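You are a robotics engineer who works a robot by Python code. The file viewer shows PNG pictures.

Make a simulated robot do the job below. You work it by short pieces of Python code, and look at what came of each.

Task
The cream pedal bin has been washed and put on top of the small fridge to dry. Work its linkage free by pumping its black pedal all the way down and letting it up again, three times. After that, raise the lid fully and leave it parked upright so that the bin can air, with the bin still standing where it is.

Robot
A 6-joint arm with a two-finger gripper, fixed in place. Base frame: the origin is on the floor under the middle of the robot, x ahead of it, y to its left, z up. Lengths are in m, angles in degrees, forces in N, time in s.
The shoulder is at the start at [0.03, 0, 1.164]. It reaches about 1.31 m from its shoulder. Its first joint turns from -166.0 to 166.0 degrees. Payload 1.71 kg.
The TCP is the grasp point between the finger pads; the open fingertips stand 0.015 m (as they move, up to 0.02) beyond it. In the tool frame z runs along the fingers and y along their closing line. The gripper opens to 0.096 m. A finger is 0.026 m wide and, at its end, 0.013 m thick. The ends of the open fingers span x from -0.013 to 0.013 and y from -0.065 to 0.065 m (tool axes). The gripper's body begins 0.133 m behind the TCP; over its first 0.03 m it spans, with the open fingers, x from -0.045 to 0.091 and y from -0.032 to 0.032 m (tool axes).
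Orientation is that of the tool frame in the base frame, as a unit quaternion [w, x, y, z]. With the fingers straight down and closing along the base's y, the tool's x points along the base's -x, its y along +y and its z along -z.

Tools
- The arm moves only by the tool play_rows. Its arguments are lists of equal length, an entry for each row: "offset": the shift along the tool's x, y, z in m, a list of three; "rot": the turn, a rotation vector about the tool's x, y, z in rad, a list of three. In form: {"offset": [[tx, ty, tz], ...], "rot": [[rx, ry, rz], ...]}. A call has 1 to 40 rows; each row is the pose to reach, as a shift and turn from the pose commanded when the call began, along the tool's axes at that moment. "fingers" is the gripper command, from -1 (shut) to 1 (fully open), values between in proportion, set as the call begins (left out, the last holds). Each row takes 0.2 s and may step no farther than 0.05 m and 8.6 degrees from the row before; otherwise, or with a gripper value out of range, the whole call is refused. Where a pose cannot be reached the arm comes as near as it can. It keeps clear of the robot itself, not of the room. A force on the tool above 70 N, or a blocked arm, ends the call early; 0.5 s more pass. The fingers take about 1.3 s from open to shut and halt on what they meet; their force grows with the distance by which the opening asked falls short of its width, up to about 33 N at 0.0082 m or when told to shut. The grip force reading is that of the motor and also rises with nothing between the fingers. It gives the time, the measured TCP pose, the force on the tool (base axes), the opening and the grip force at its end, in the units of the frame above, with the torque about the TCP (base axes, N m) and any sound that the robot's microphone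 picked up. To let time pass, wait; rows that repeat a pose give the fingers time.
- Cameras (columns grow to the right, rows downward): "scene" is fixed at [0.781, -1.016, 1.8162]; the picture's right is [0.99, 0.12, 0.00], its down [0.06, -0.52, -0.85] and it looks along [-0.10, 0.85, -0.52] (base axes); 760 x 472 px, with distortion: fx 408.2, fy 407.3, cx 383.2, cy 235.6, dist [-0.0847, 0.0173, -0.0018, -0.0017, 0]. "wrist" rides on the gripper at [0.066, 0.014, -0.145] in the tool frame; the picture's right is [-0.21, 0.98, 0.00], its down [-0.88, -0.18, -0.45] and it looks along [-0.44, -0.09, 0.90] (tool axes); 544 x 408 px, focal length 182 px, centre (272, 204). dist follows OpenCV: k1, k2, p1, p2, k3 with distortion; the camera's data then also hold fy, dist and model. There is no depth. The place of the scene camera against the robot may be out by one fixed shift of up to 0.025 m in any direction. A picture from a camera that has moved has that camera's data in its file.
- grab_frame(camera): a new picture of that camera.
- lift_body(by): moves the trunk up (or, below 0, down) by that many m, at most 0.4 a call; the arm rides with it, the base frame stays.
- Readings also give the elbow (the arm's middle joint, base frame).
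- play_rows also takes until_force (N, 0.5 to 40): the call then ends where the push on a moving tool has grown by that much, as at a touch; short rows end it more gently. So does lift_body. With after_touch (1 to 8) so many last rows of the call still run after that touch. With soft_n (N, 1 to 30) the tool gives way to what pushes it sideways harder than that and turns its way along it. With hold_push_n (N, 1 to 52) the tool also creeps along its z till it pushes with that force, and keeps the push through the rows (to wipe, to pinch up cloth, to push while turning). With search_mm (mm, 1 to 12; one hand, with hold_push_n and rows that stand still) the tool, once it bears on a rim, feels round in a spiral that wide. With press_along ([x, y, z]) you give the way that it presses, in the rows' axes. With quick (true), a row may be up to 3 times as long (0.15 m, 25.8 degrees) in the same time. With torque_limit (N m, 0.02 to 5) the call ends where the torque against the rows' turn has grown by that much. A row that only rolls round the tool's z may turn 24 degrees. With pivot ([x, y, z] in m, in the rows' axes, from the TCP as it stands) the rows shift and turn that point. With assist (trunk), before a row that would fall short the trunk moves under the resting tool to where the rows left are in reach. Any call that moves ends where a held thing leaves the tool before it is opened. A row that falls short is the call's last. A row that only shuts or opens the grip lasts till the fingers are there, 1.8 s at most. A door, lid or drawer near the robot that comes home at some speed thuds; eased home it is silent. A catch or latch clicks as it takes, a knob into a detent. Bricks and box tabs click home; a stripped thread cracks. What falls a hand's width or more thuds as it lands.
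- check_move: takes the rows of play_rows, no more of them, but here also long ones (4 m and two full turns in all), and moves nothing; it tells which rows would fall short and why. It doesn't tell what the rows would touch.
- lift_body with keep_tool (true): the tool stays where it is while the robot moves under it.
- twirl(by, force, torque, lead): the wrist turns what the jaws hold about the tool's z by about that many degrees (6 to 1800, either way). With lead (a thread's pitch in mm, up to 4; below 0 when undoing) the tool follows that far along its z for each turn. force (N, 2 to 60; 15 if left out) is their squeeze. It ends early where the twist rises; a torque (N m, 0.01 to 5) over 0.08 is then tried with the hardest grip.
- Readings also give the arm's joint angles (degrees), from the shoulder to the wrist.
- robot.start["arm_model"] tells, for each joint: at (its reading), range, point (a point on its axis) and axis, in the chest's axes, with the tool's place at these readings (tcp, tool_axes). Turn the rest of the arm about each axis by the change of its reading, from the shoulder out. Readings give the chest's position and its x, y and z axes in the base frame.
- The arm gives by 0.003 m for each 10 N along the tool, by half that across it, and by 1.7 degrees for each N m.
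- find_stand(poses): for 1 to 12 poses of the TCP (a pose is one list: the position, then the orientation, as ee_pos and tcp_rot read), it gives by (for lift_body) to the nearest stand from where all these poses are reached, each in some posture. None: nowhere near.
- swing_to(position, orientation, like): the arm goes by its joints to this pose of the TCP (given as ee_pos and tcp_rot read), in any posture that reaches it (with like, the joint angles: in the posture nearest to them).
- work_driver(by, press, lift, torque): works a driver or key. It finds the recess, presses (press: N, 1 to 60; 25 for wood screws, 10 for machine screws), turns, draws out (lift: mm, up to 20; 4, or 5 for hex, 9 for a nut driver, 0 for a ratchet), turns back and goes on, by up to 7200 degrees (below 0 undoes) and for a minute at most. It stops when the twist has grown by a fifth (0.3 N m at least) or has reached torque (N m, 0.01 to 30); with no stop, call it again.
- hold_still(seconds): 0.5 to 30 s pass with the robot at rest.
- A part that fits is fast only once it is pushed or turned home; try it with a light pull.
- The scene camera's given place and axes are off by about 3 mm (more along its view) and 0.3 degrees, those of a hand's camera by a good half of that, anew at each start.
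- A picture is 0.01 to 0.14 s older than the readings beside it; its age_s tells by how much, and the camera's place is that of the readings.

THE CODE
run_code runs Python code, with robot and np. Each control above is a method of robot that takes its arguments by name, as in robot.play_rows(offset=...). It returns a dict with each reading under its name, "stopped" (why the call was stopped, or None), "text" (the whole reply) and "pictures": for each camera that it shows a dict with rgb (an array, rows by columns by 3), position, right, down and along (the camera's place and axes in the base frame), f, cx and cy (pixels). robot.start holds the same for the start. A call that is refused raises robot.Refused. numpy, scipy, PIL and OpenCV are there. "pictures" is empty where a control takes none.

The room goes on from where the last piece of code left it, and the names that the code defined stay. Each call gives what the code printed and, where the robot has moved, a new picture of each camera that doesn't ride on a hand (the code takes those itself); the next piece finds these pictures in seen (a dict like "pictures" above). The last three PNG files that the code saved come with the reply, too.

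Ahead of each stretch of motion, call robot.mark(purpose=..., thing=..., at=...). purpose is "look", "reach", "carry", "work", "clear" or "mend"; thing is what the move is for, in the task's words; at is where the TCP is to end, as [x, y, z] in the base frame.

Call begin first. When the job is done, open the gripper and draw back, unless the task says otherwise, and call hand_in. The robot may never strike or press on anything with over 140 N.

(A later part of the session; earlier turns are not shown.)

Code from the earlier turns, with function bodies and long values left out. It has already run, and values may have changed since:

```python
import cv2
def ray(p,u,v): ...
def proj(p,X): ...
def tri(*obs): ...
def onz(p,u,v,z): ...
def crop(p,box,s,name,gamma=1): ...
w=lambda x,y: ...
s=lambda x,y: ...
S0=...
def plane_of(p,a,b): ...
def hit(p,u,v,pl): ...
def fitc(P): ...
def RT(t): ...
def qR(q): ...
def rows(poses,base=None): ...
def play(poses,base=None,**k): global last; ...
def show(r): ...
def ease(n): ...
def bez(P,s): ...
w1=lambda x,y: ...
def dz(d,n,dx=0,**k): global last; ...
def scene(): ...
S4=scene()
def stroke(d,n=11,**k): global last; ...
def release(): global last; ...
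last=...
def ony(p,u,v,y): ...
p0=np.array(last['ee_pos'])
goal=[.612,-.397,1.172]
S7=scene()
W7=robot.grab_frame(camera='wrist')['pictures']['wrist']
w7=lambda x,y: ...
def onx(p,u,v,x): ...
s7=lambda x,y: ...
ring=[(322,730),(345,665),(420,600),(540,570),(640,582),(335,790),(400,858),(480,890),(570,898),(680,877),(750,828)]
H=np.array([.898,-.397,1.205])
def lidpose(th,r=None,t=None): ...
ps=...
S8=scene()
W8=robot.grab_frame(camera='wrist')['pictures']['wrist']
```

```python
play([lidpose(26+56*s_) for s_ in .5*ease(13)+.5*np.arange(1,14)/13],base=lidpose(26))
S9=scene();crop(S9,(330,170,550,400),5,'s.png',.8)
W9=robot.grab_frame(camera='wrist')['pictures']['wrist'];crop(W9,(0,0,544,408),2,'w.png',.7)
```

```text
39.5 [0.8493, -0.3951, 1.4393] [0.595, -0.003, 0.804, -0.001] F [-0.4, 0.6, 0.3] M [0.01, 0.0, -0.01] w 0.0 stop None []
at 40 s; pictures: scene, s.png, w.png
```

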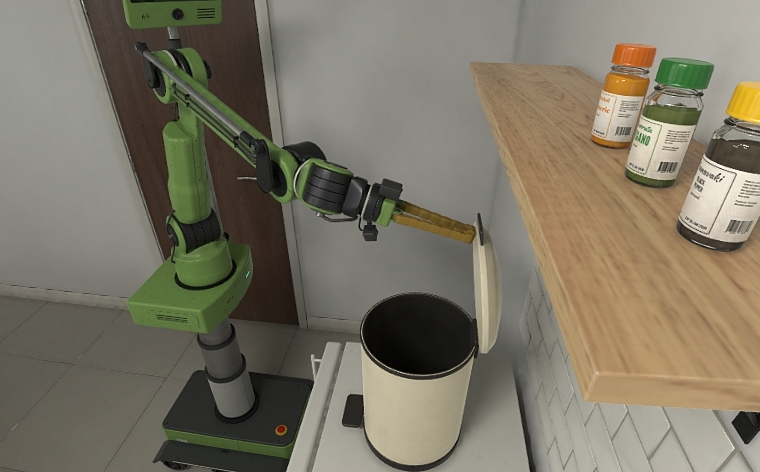

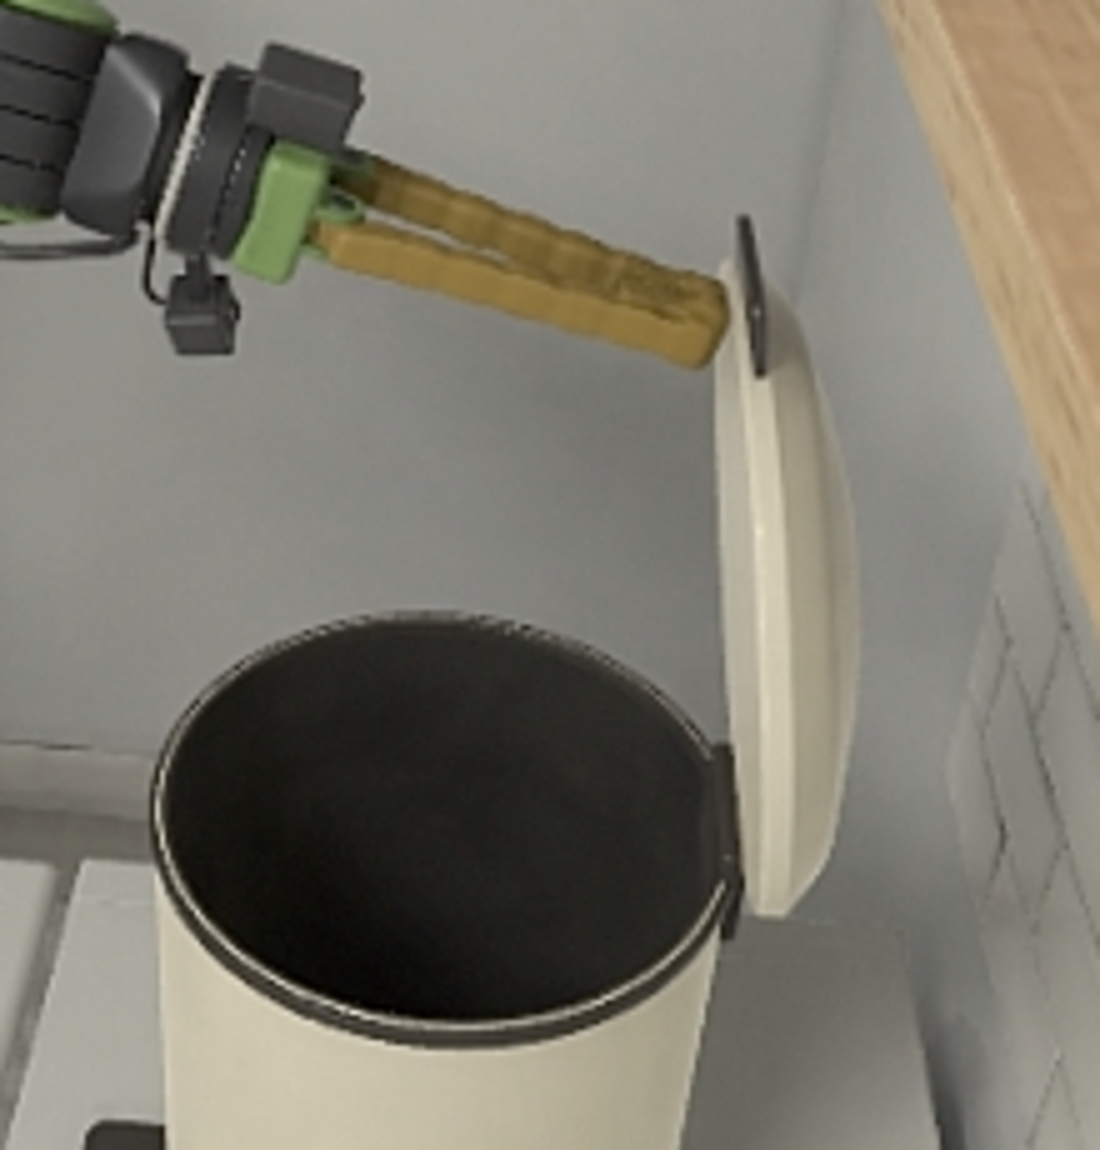

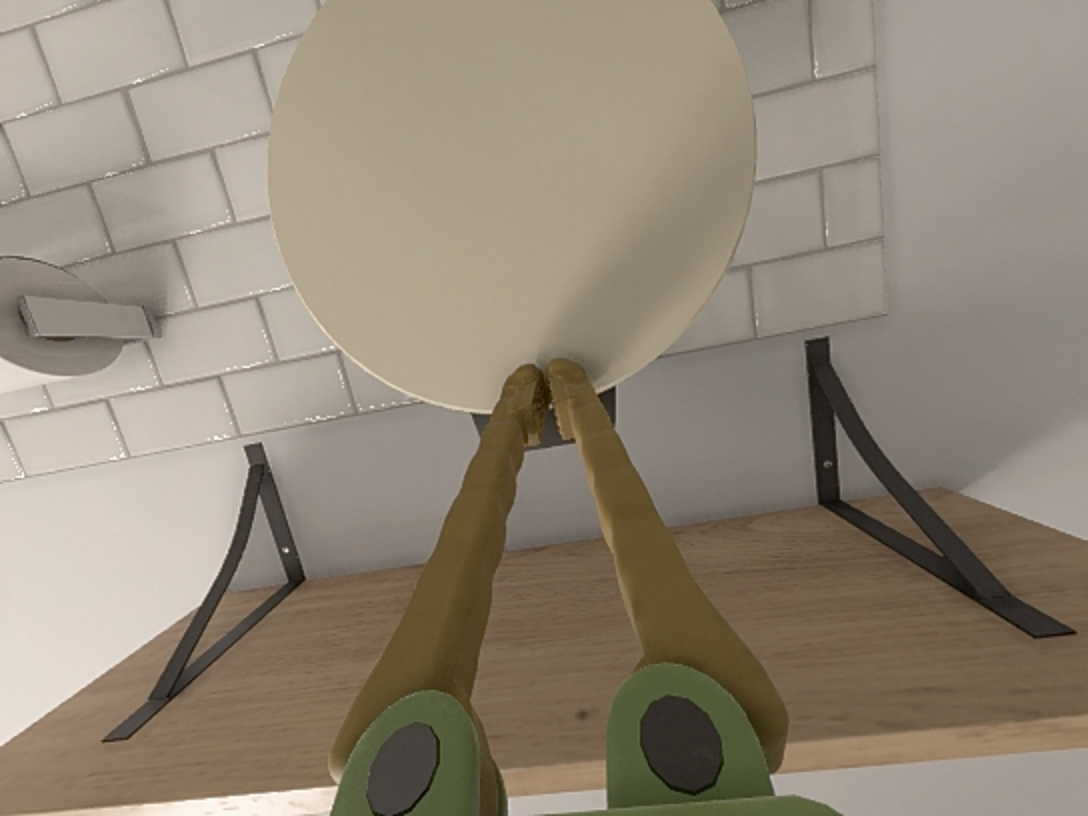

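```python
def ang(X): return np.degrees(np.arctan2(X[2]-H[2],H[0]-X[0])).round(1),np.hypot(X[2]-H[2],H[0]-X[0]).round(3)
print(ang(ony(S9,330+743/5-.5,170+214/5-.5,-.362)))
play([lidpose(t) for t in np.arange(83,92.1,1)],base=lidpose(82),until_force=2.5)
S10=scene();crop(S10,(330,170,550,400),5,'s.png',.8)
W10=robot.grab_frame(camera='wrist')['pictures']['wrist'];crop(W10,(0,0,544,408),2,'w.png',.7)
```

```text
(np.float64(84.0), np.float64(0.262))
41.9 [0.8882, -0.3959, 1.4413] [0.578, -0.001, 0.816, 0.0] F [-0.6, 0.4, -0.3] M [-0.03, 0.02, 0.0] w 0.0 stop None []
at 42 s; pictures: scene, s.png, w.png
```

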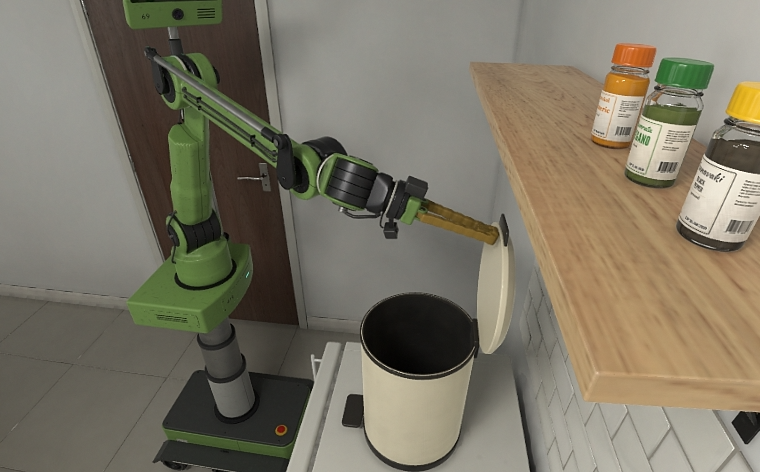

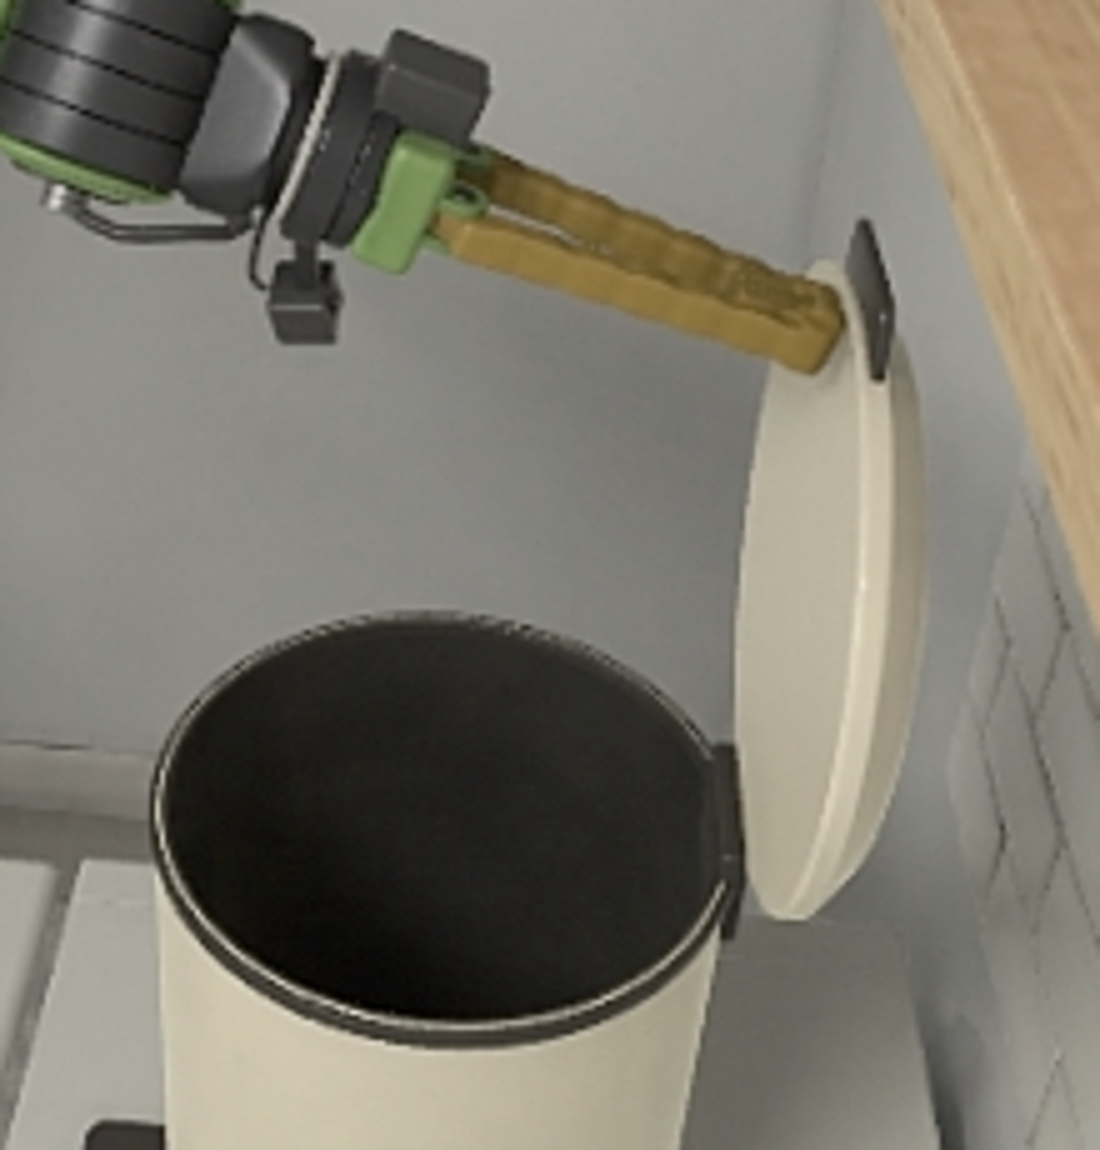

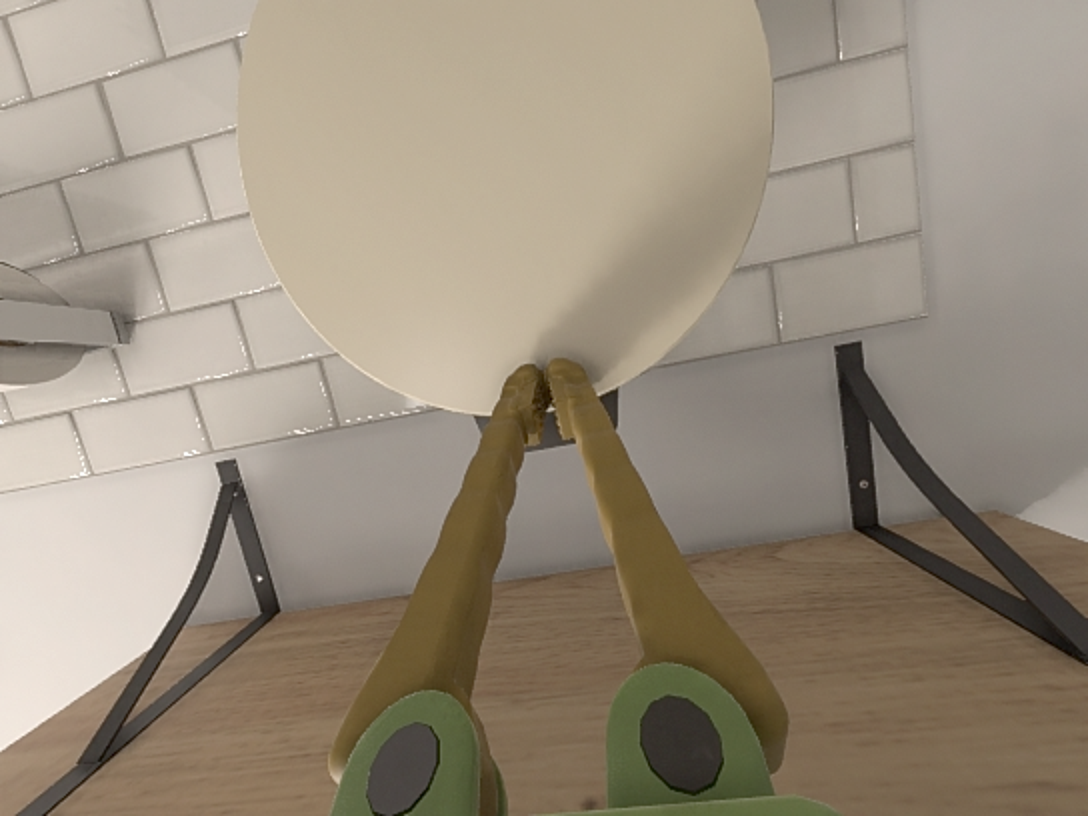

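```python
print(ang(ony(S10,330+864/5-.5,170+218/5-.5,-.362)))
play([lidpose(t) for t in np.arange(92.75,98.1,.75)],base=lidpose(92),until_force=2.0)
S11=scene();crop(S11,(330,170,550,472),4,'s.png',.8)
W11=robot.grab_frame(camera='wrist')['pictures']['wrist'];crop(W11,(0,0,544,408),2,'w.png',.7)
```

```text
(np.float64(93.4), np.float64(0.262))
43.5 [0.899, -0.3952, 1.44] [0.575, -0.001, 0.818, 0.0] F [0.2, 0.4, -0.3] M [-0.01, -0.03, 0.01] w 0.0 stop stopped in row 6: the force on the tool changed by as much as was asked; the commanded pose now lies on the row's line, as far along as the tool got []
at 44 s; pictures: scene, s.png, w.png
```

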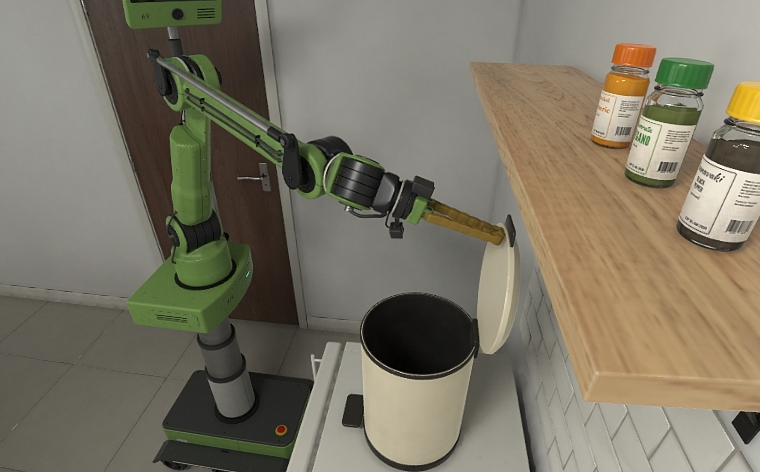

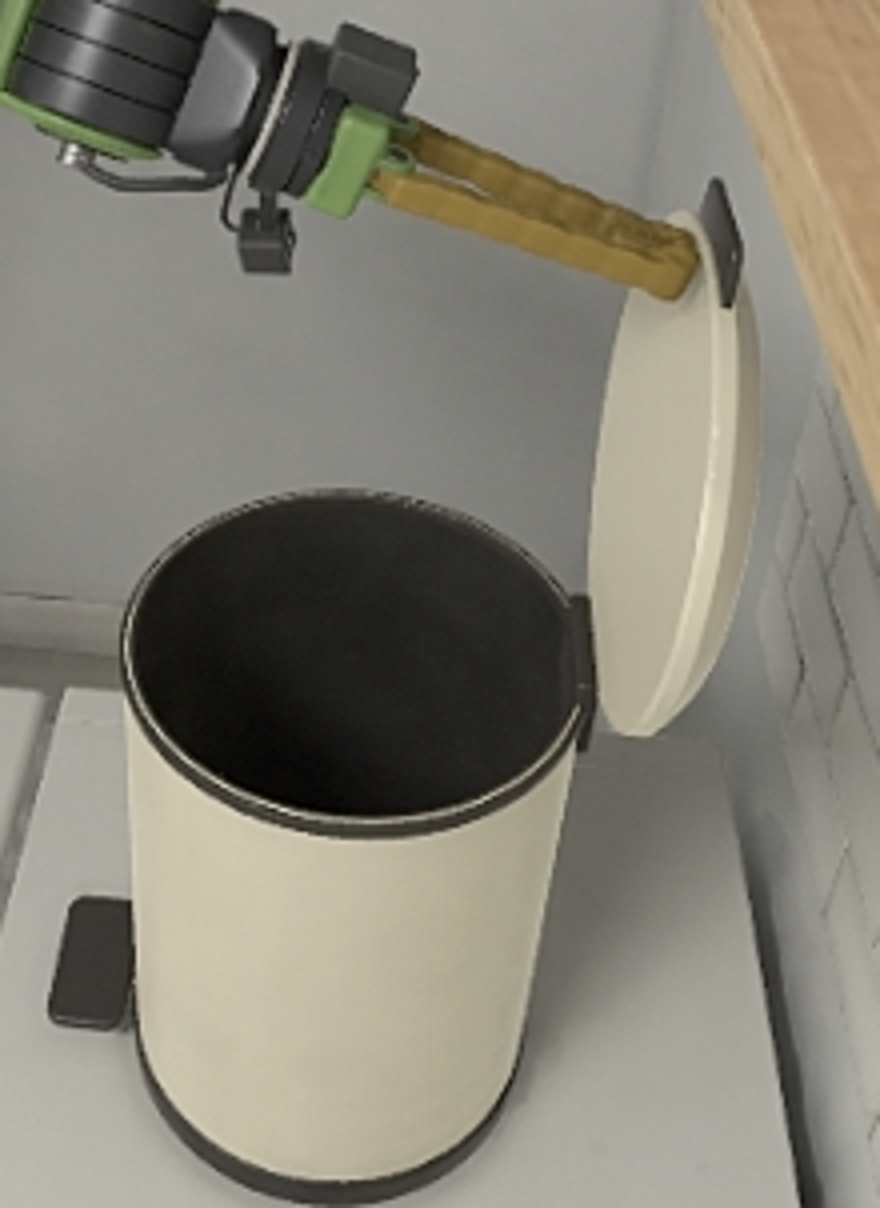

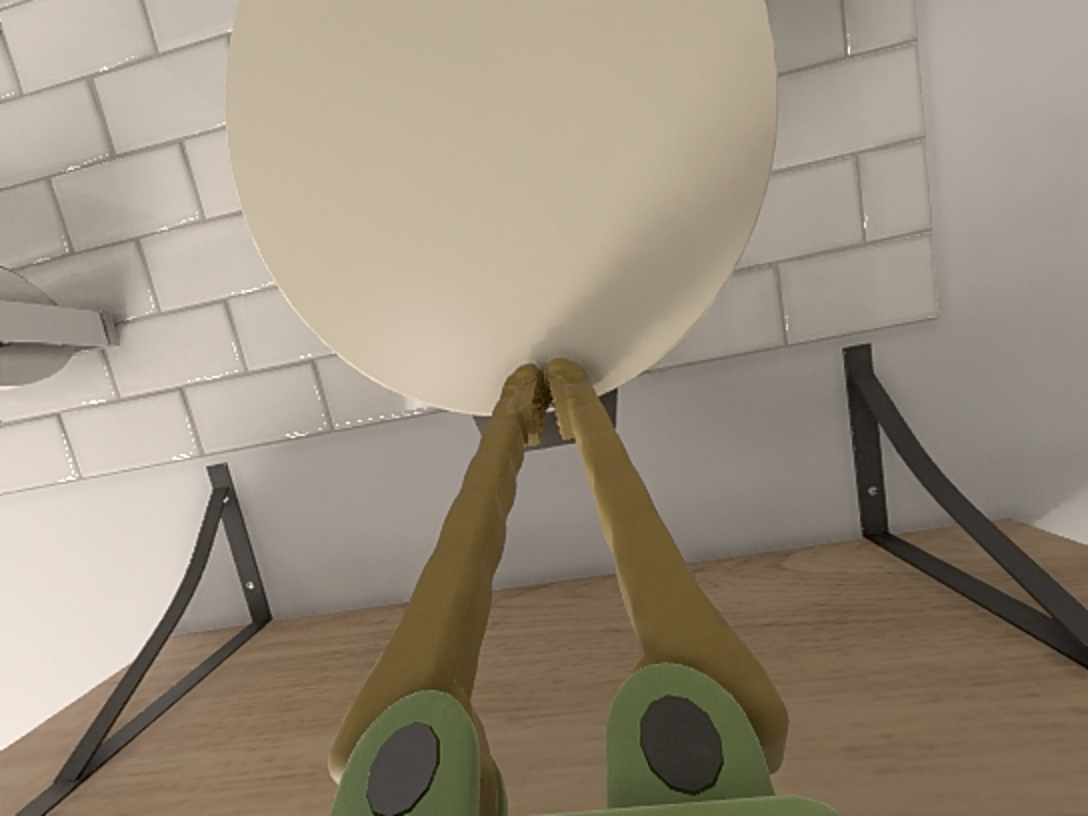

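```python
print(ang(ony(S11,330+716/4-.5,170+177/4-.5,-.362)))
o=qR(last['tcp_rot']).inv().apply([.0045,0,-.0004])
last=robot.play_rows(offset=[(o/2).tolist(),o.tolist()],rot=[[0,0,0]]*2);show(last)
S12=scene();crop(S12,(330,170,550,472),4,'s.png',.8)
def shift(A,B,box):
    g=lambda p:cv2.cvtColor(p['rgb'],cv2.COLOR_RGB2GRAY)[box[1]:box[3],box[0]:box[2]].astype(np.float32)
    _,M=cv2.findTransformECC(g(A),g(B),np.eye(2,3,dtype=np.float32),cv2.MOTION_TRANSLATION);return M[:,2].round(2)
print('rim',shift(S11,S12,(355,285,465,385)),'tab',shift(S11,S12,(503,208,520,250)),'rim before',shift(S10,S11,(355,285,465,385)))
```

```text
(np.float64(95.8), np.float64(0.262))
44.2 [0.9024, -0.3959, 1.4414] [0.574, -0.001, 0.819, -0.001] F [-5.9, -0.4, -0.6] M [0.0, 0.0, -0.02] w 0.0 stop None []
rim [ 0.73 -0.41] tab [ 1.13 -0.01] rim before [ 0.02 -0.03]
at 44 s; pictures: scene, s.png
```

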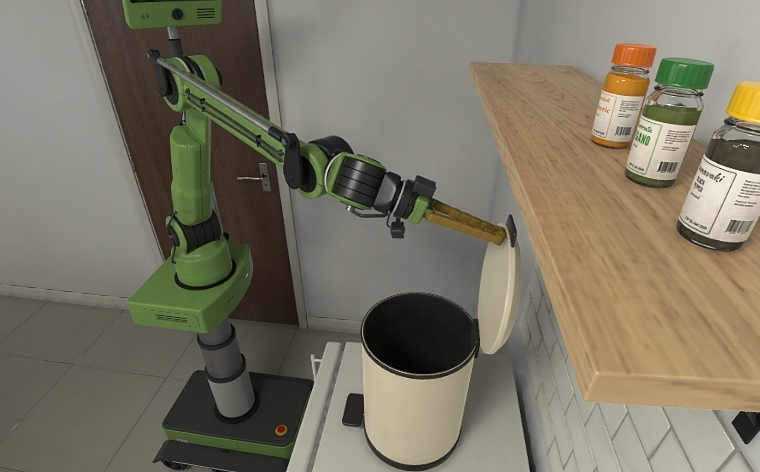

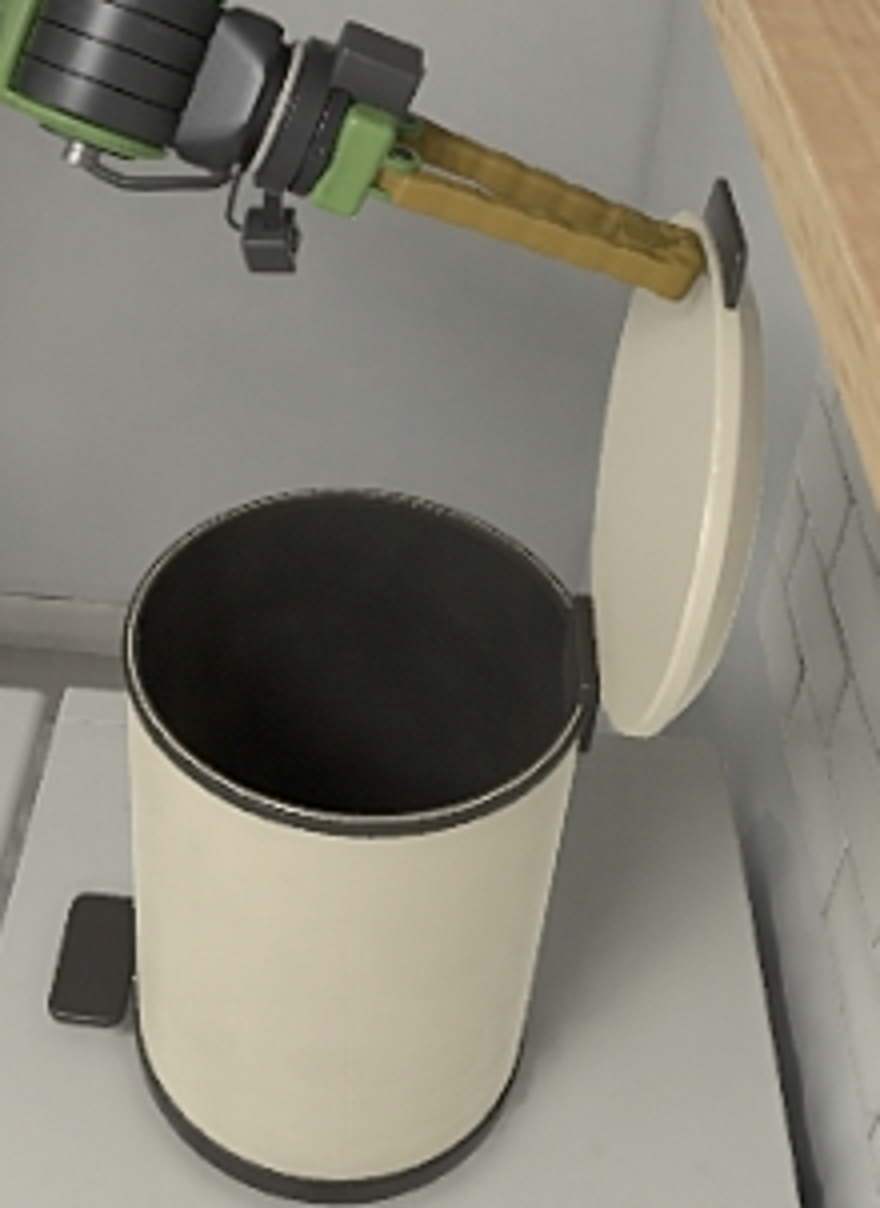

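```python
robot.mark(purpose='clear',thing='lid',at=[.60,-.37,1.47])
Ri=qR(last['tcp_rot']).inv()
ds=[1,2,3,4,5.2,7,11,18,28]
last=robot.play_rows(offset=[Ri.apply([-d/1000,0,0]).tolist() for d in ds],rot=[[0,0,0]]*len(ds));show(last)
S13=scene();sh=shift(S11,S13,(503,208,520,250));print(sh)
if abs(sh[0])<3:
    p0=np.array(last['ee_pos']);R0=qR(last['tcp_rot'])
    play([(bez([p0,[.60,-.37,1.47]],s_),R0) for s_ in ease(11)],fingers=1)
S14=scene();crop(S14,(330,170,550,472),4,'s.png',.8)
print('tab',shift(S11,S14,(503,208,520,250)),'base vs start',shift(S0,S14,(338,390,470,472)))
W14=robot.grab_frame(camera='wrist')['pictures']['wrist'];crop(W14,(0,0,544,408),2,'w.png',.7)
```

```text
46.4 [0.8749, -0.3978, 1.4403] [0.574, -0.001, 0.819, 0.0] F [0.1, -0.7, 0.3] M [0.03, 0.01, 0.0] w 0.0 stop None []
[ 0.31 -0.03]
48.9 [0.603, -0.3673, 1.4697] [0.575, 0.0, 0.818, -0.003] F [-0.7, -0.9, -0.1] M [-0.01, 0.0, -0.01] w 0.0957 stop None []
tab [0.32 0.03] base vs start [ 0.2  -0.34]
at 49 s; pictures: scene, s.png, w.png
```

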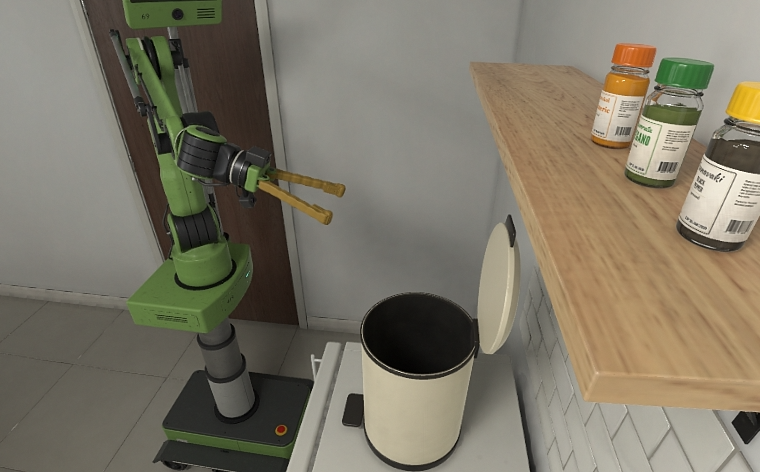

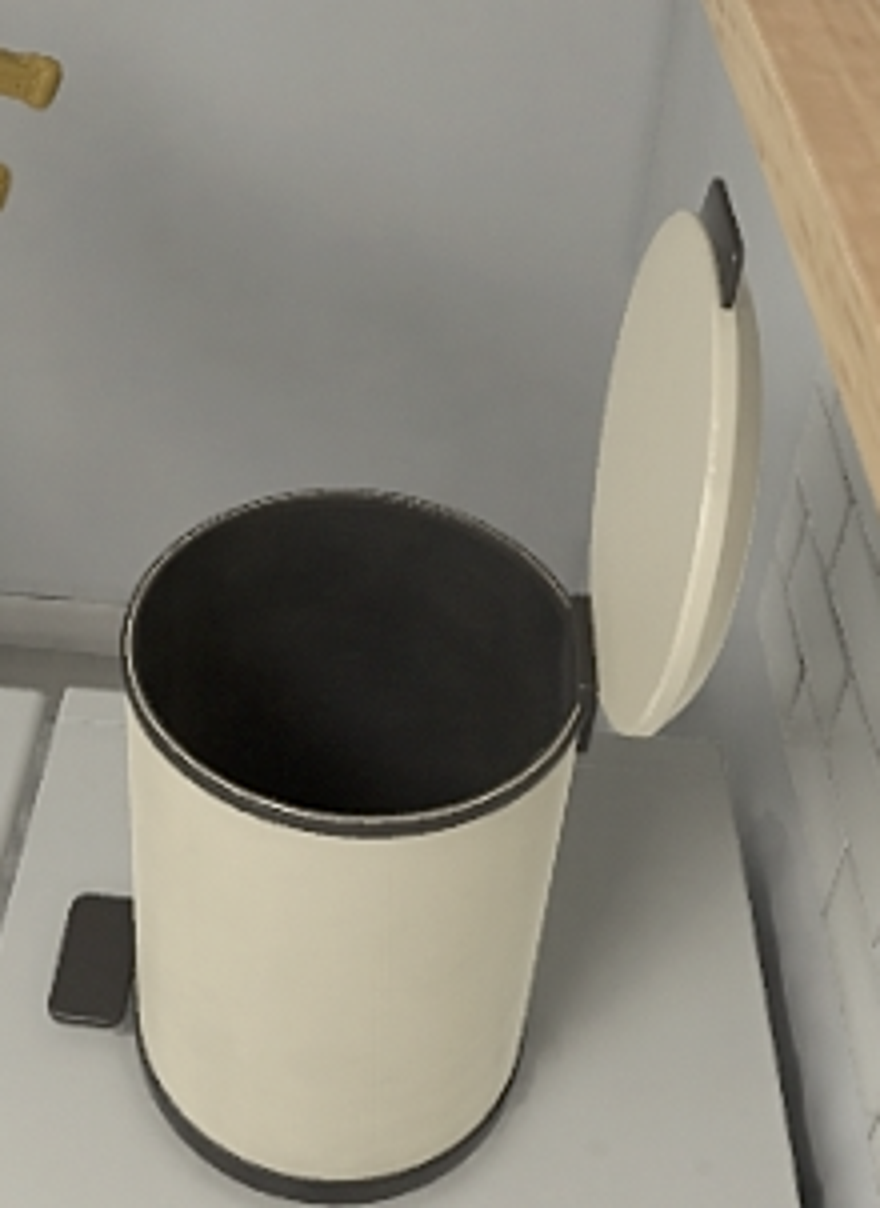

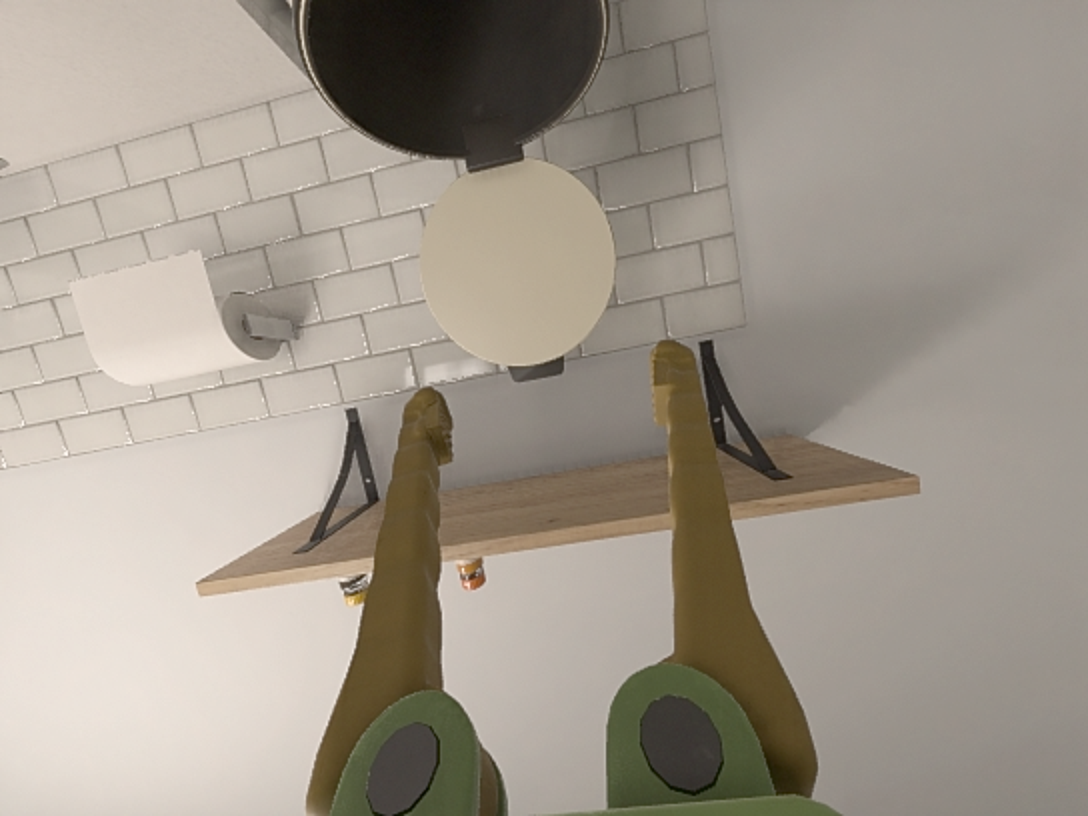

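Request:
hand_in()

```text
Handed in.
```

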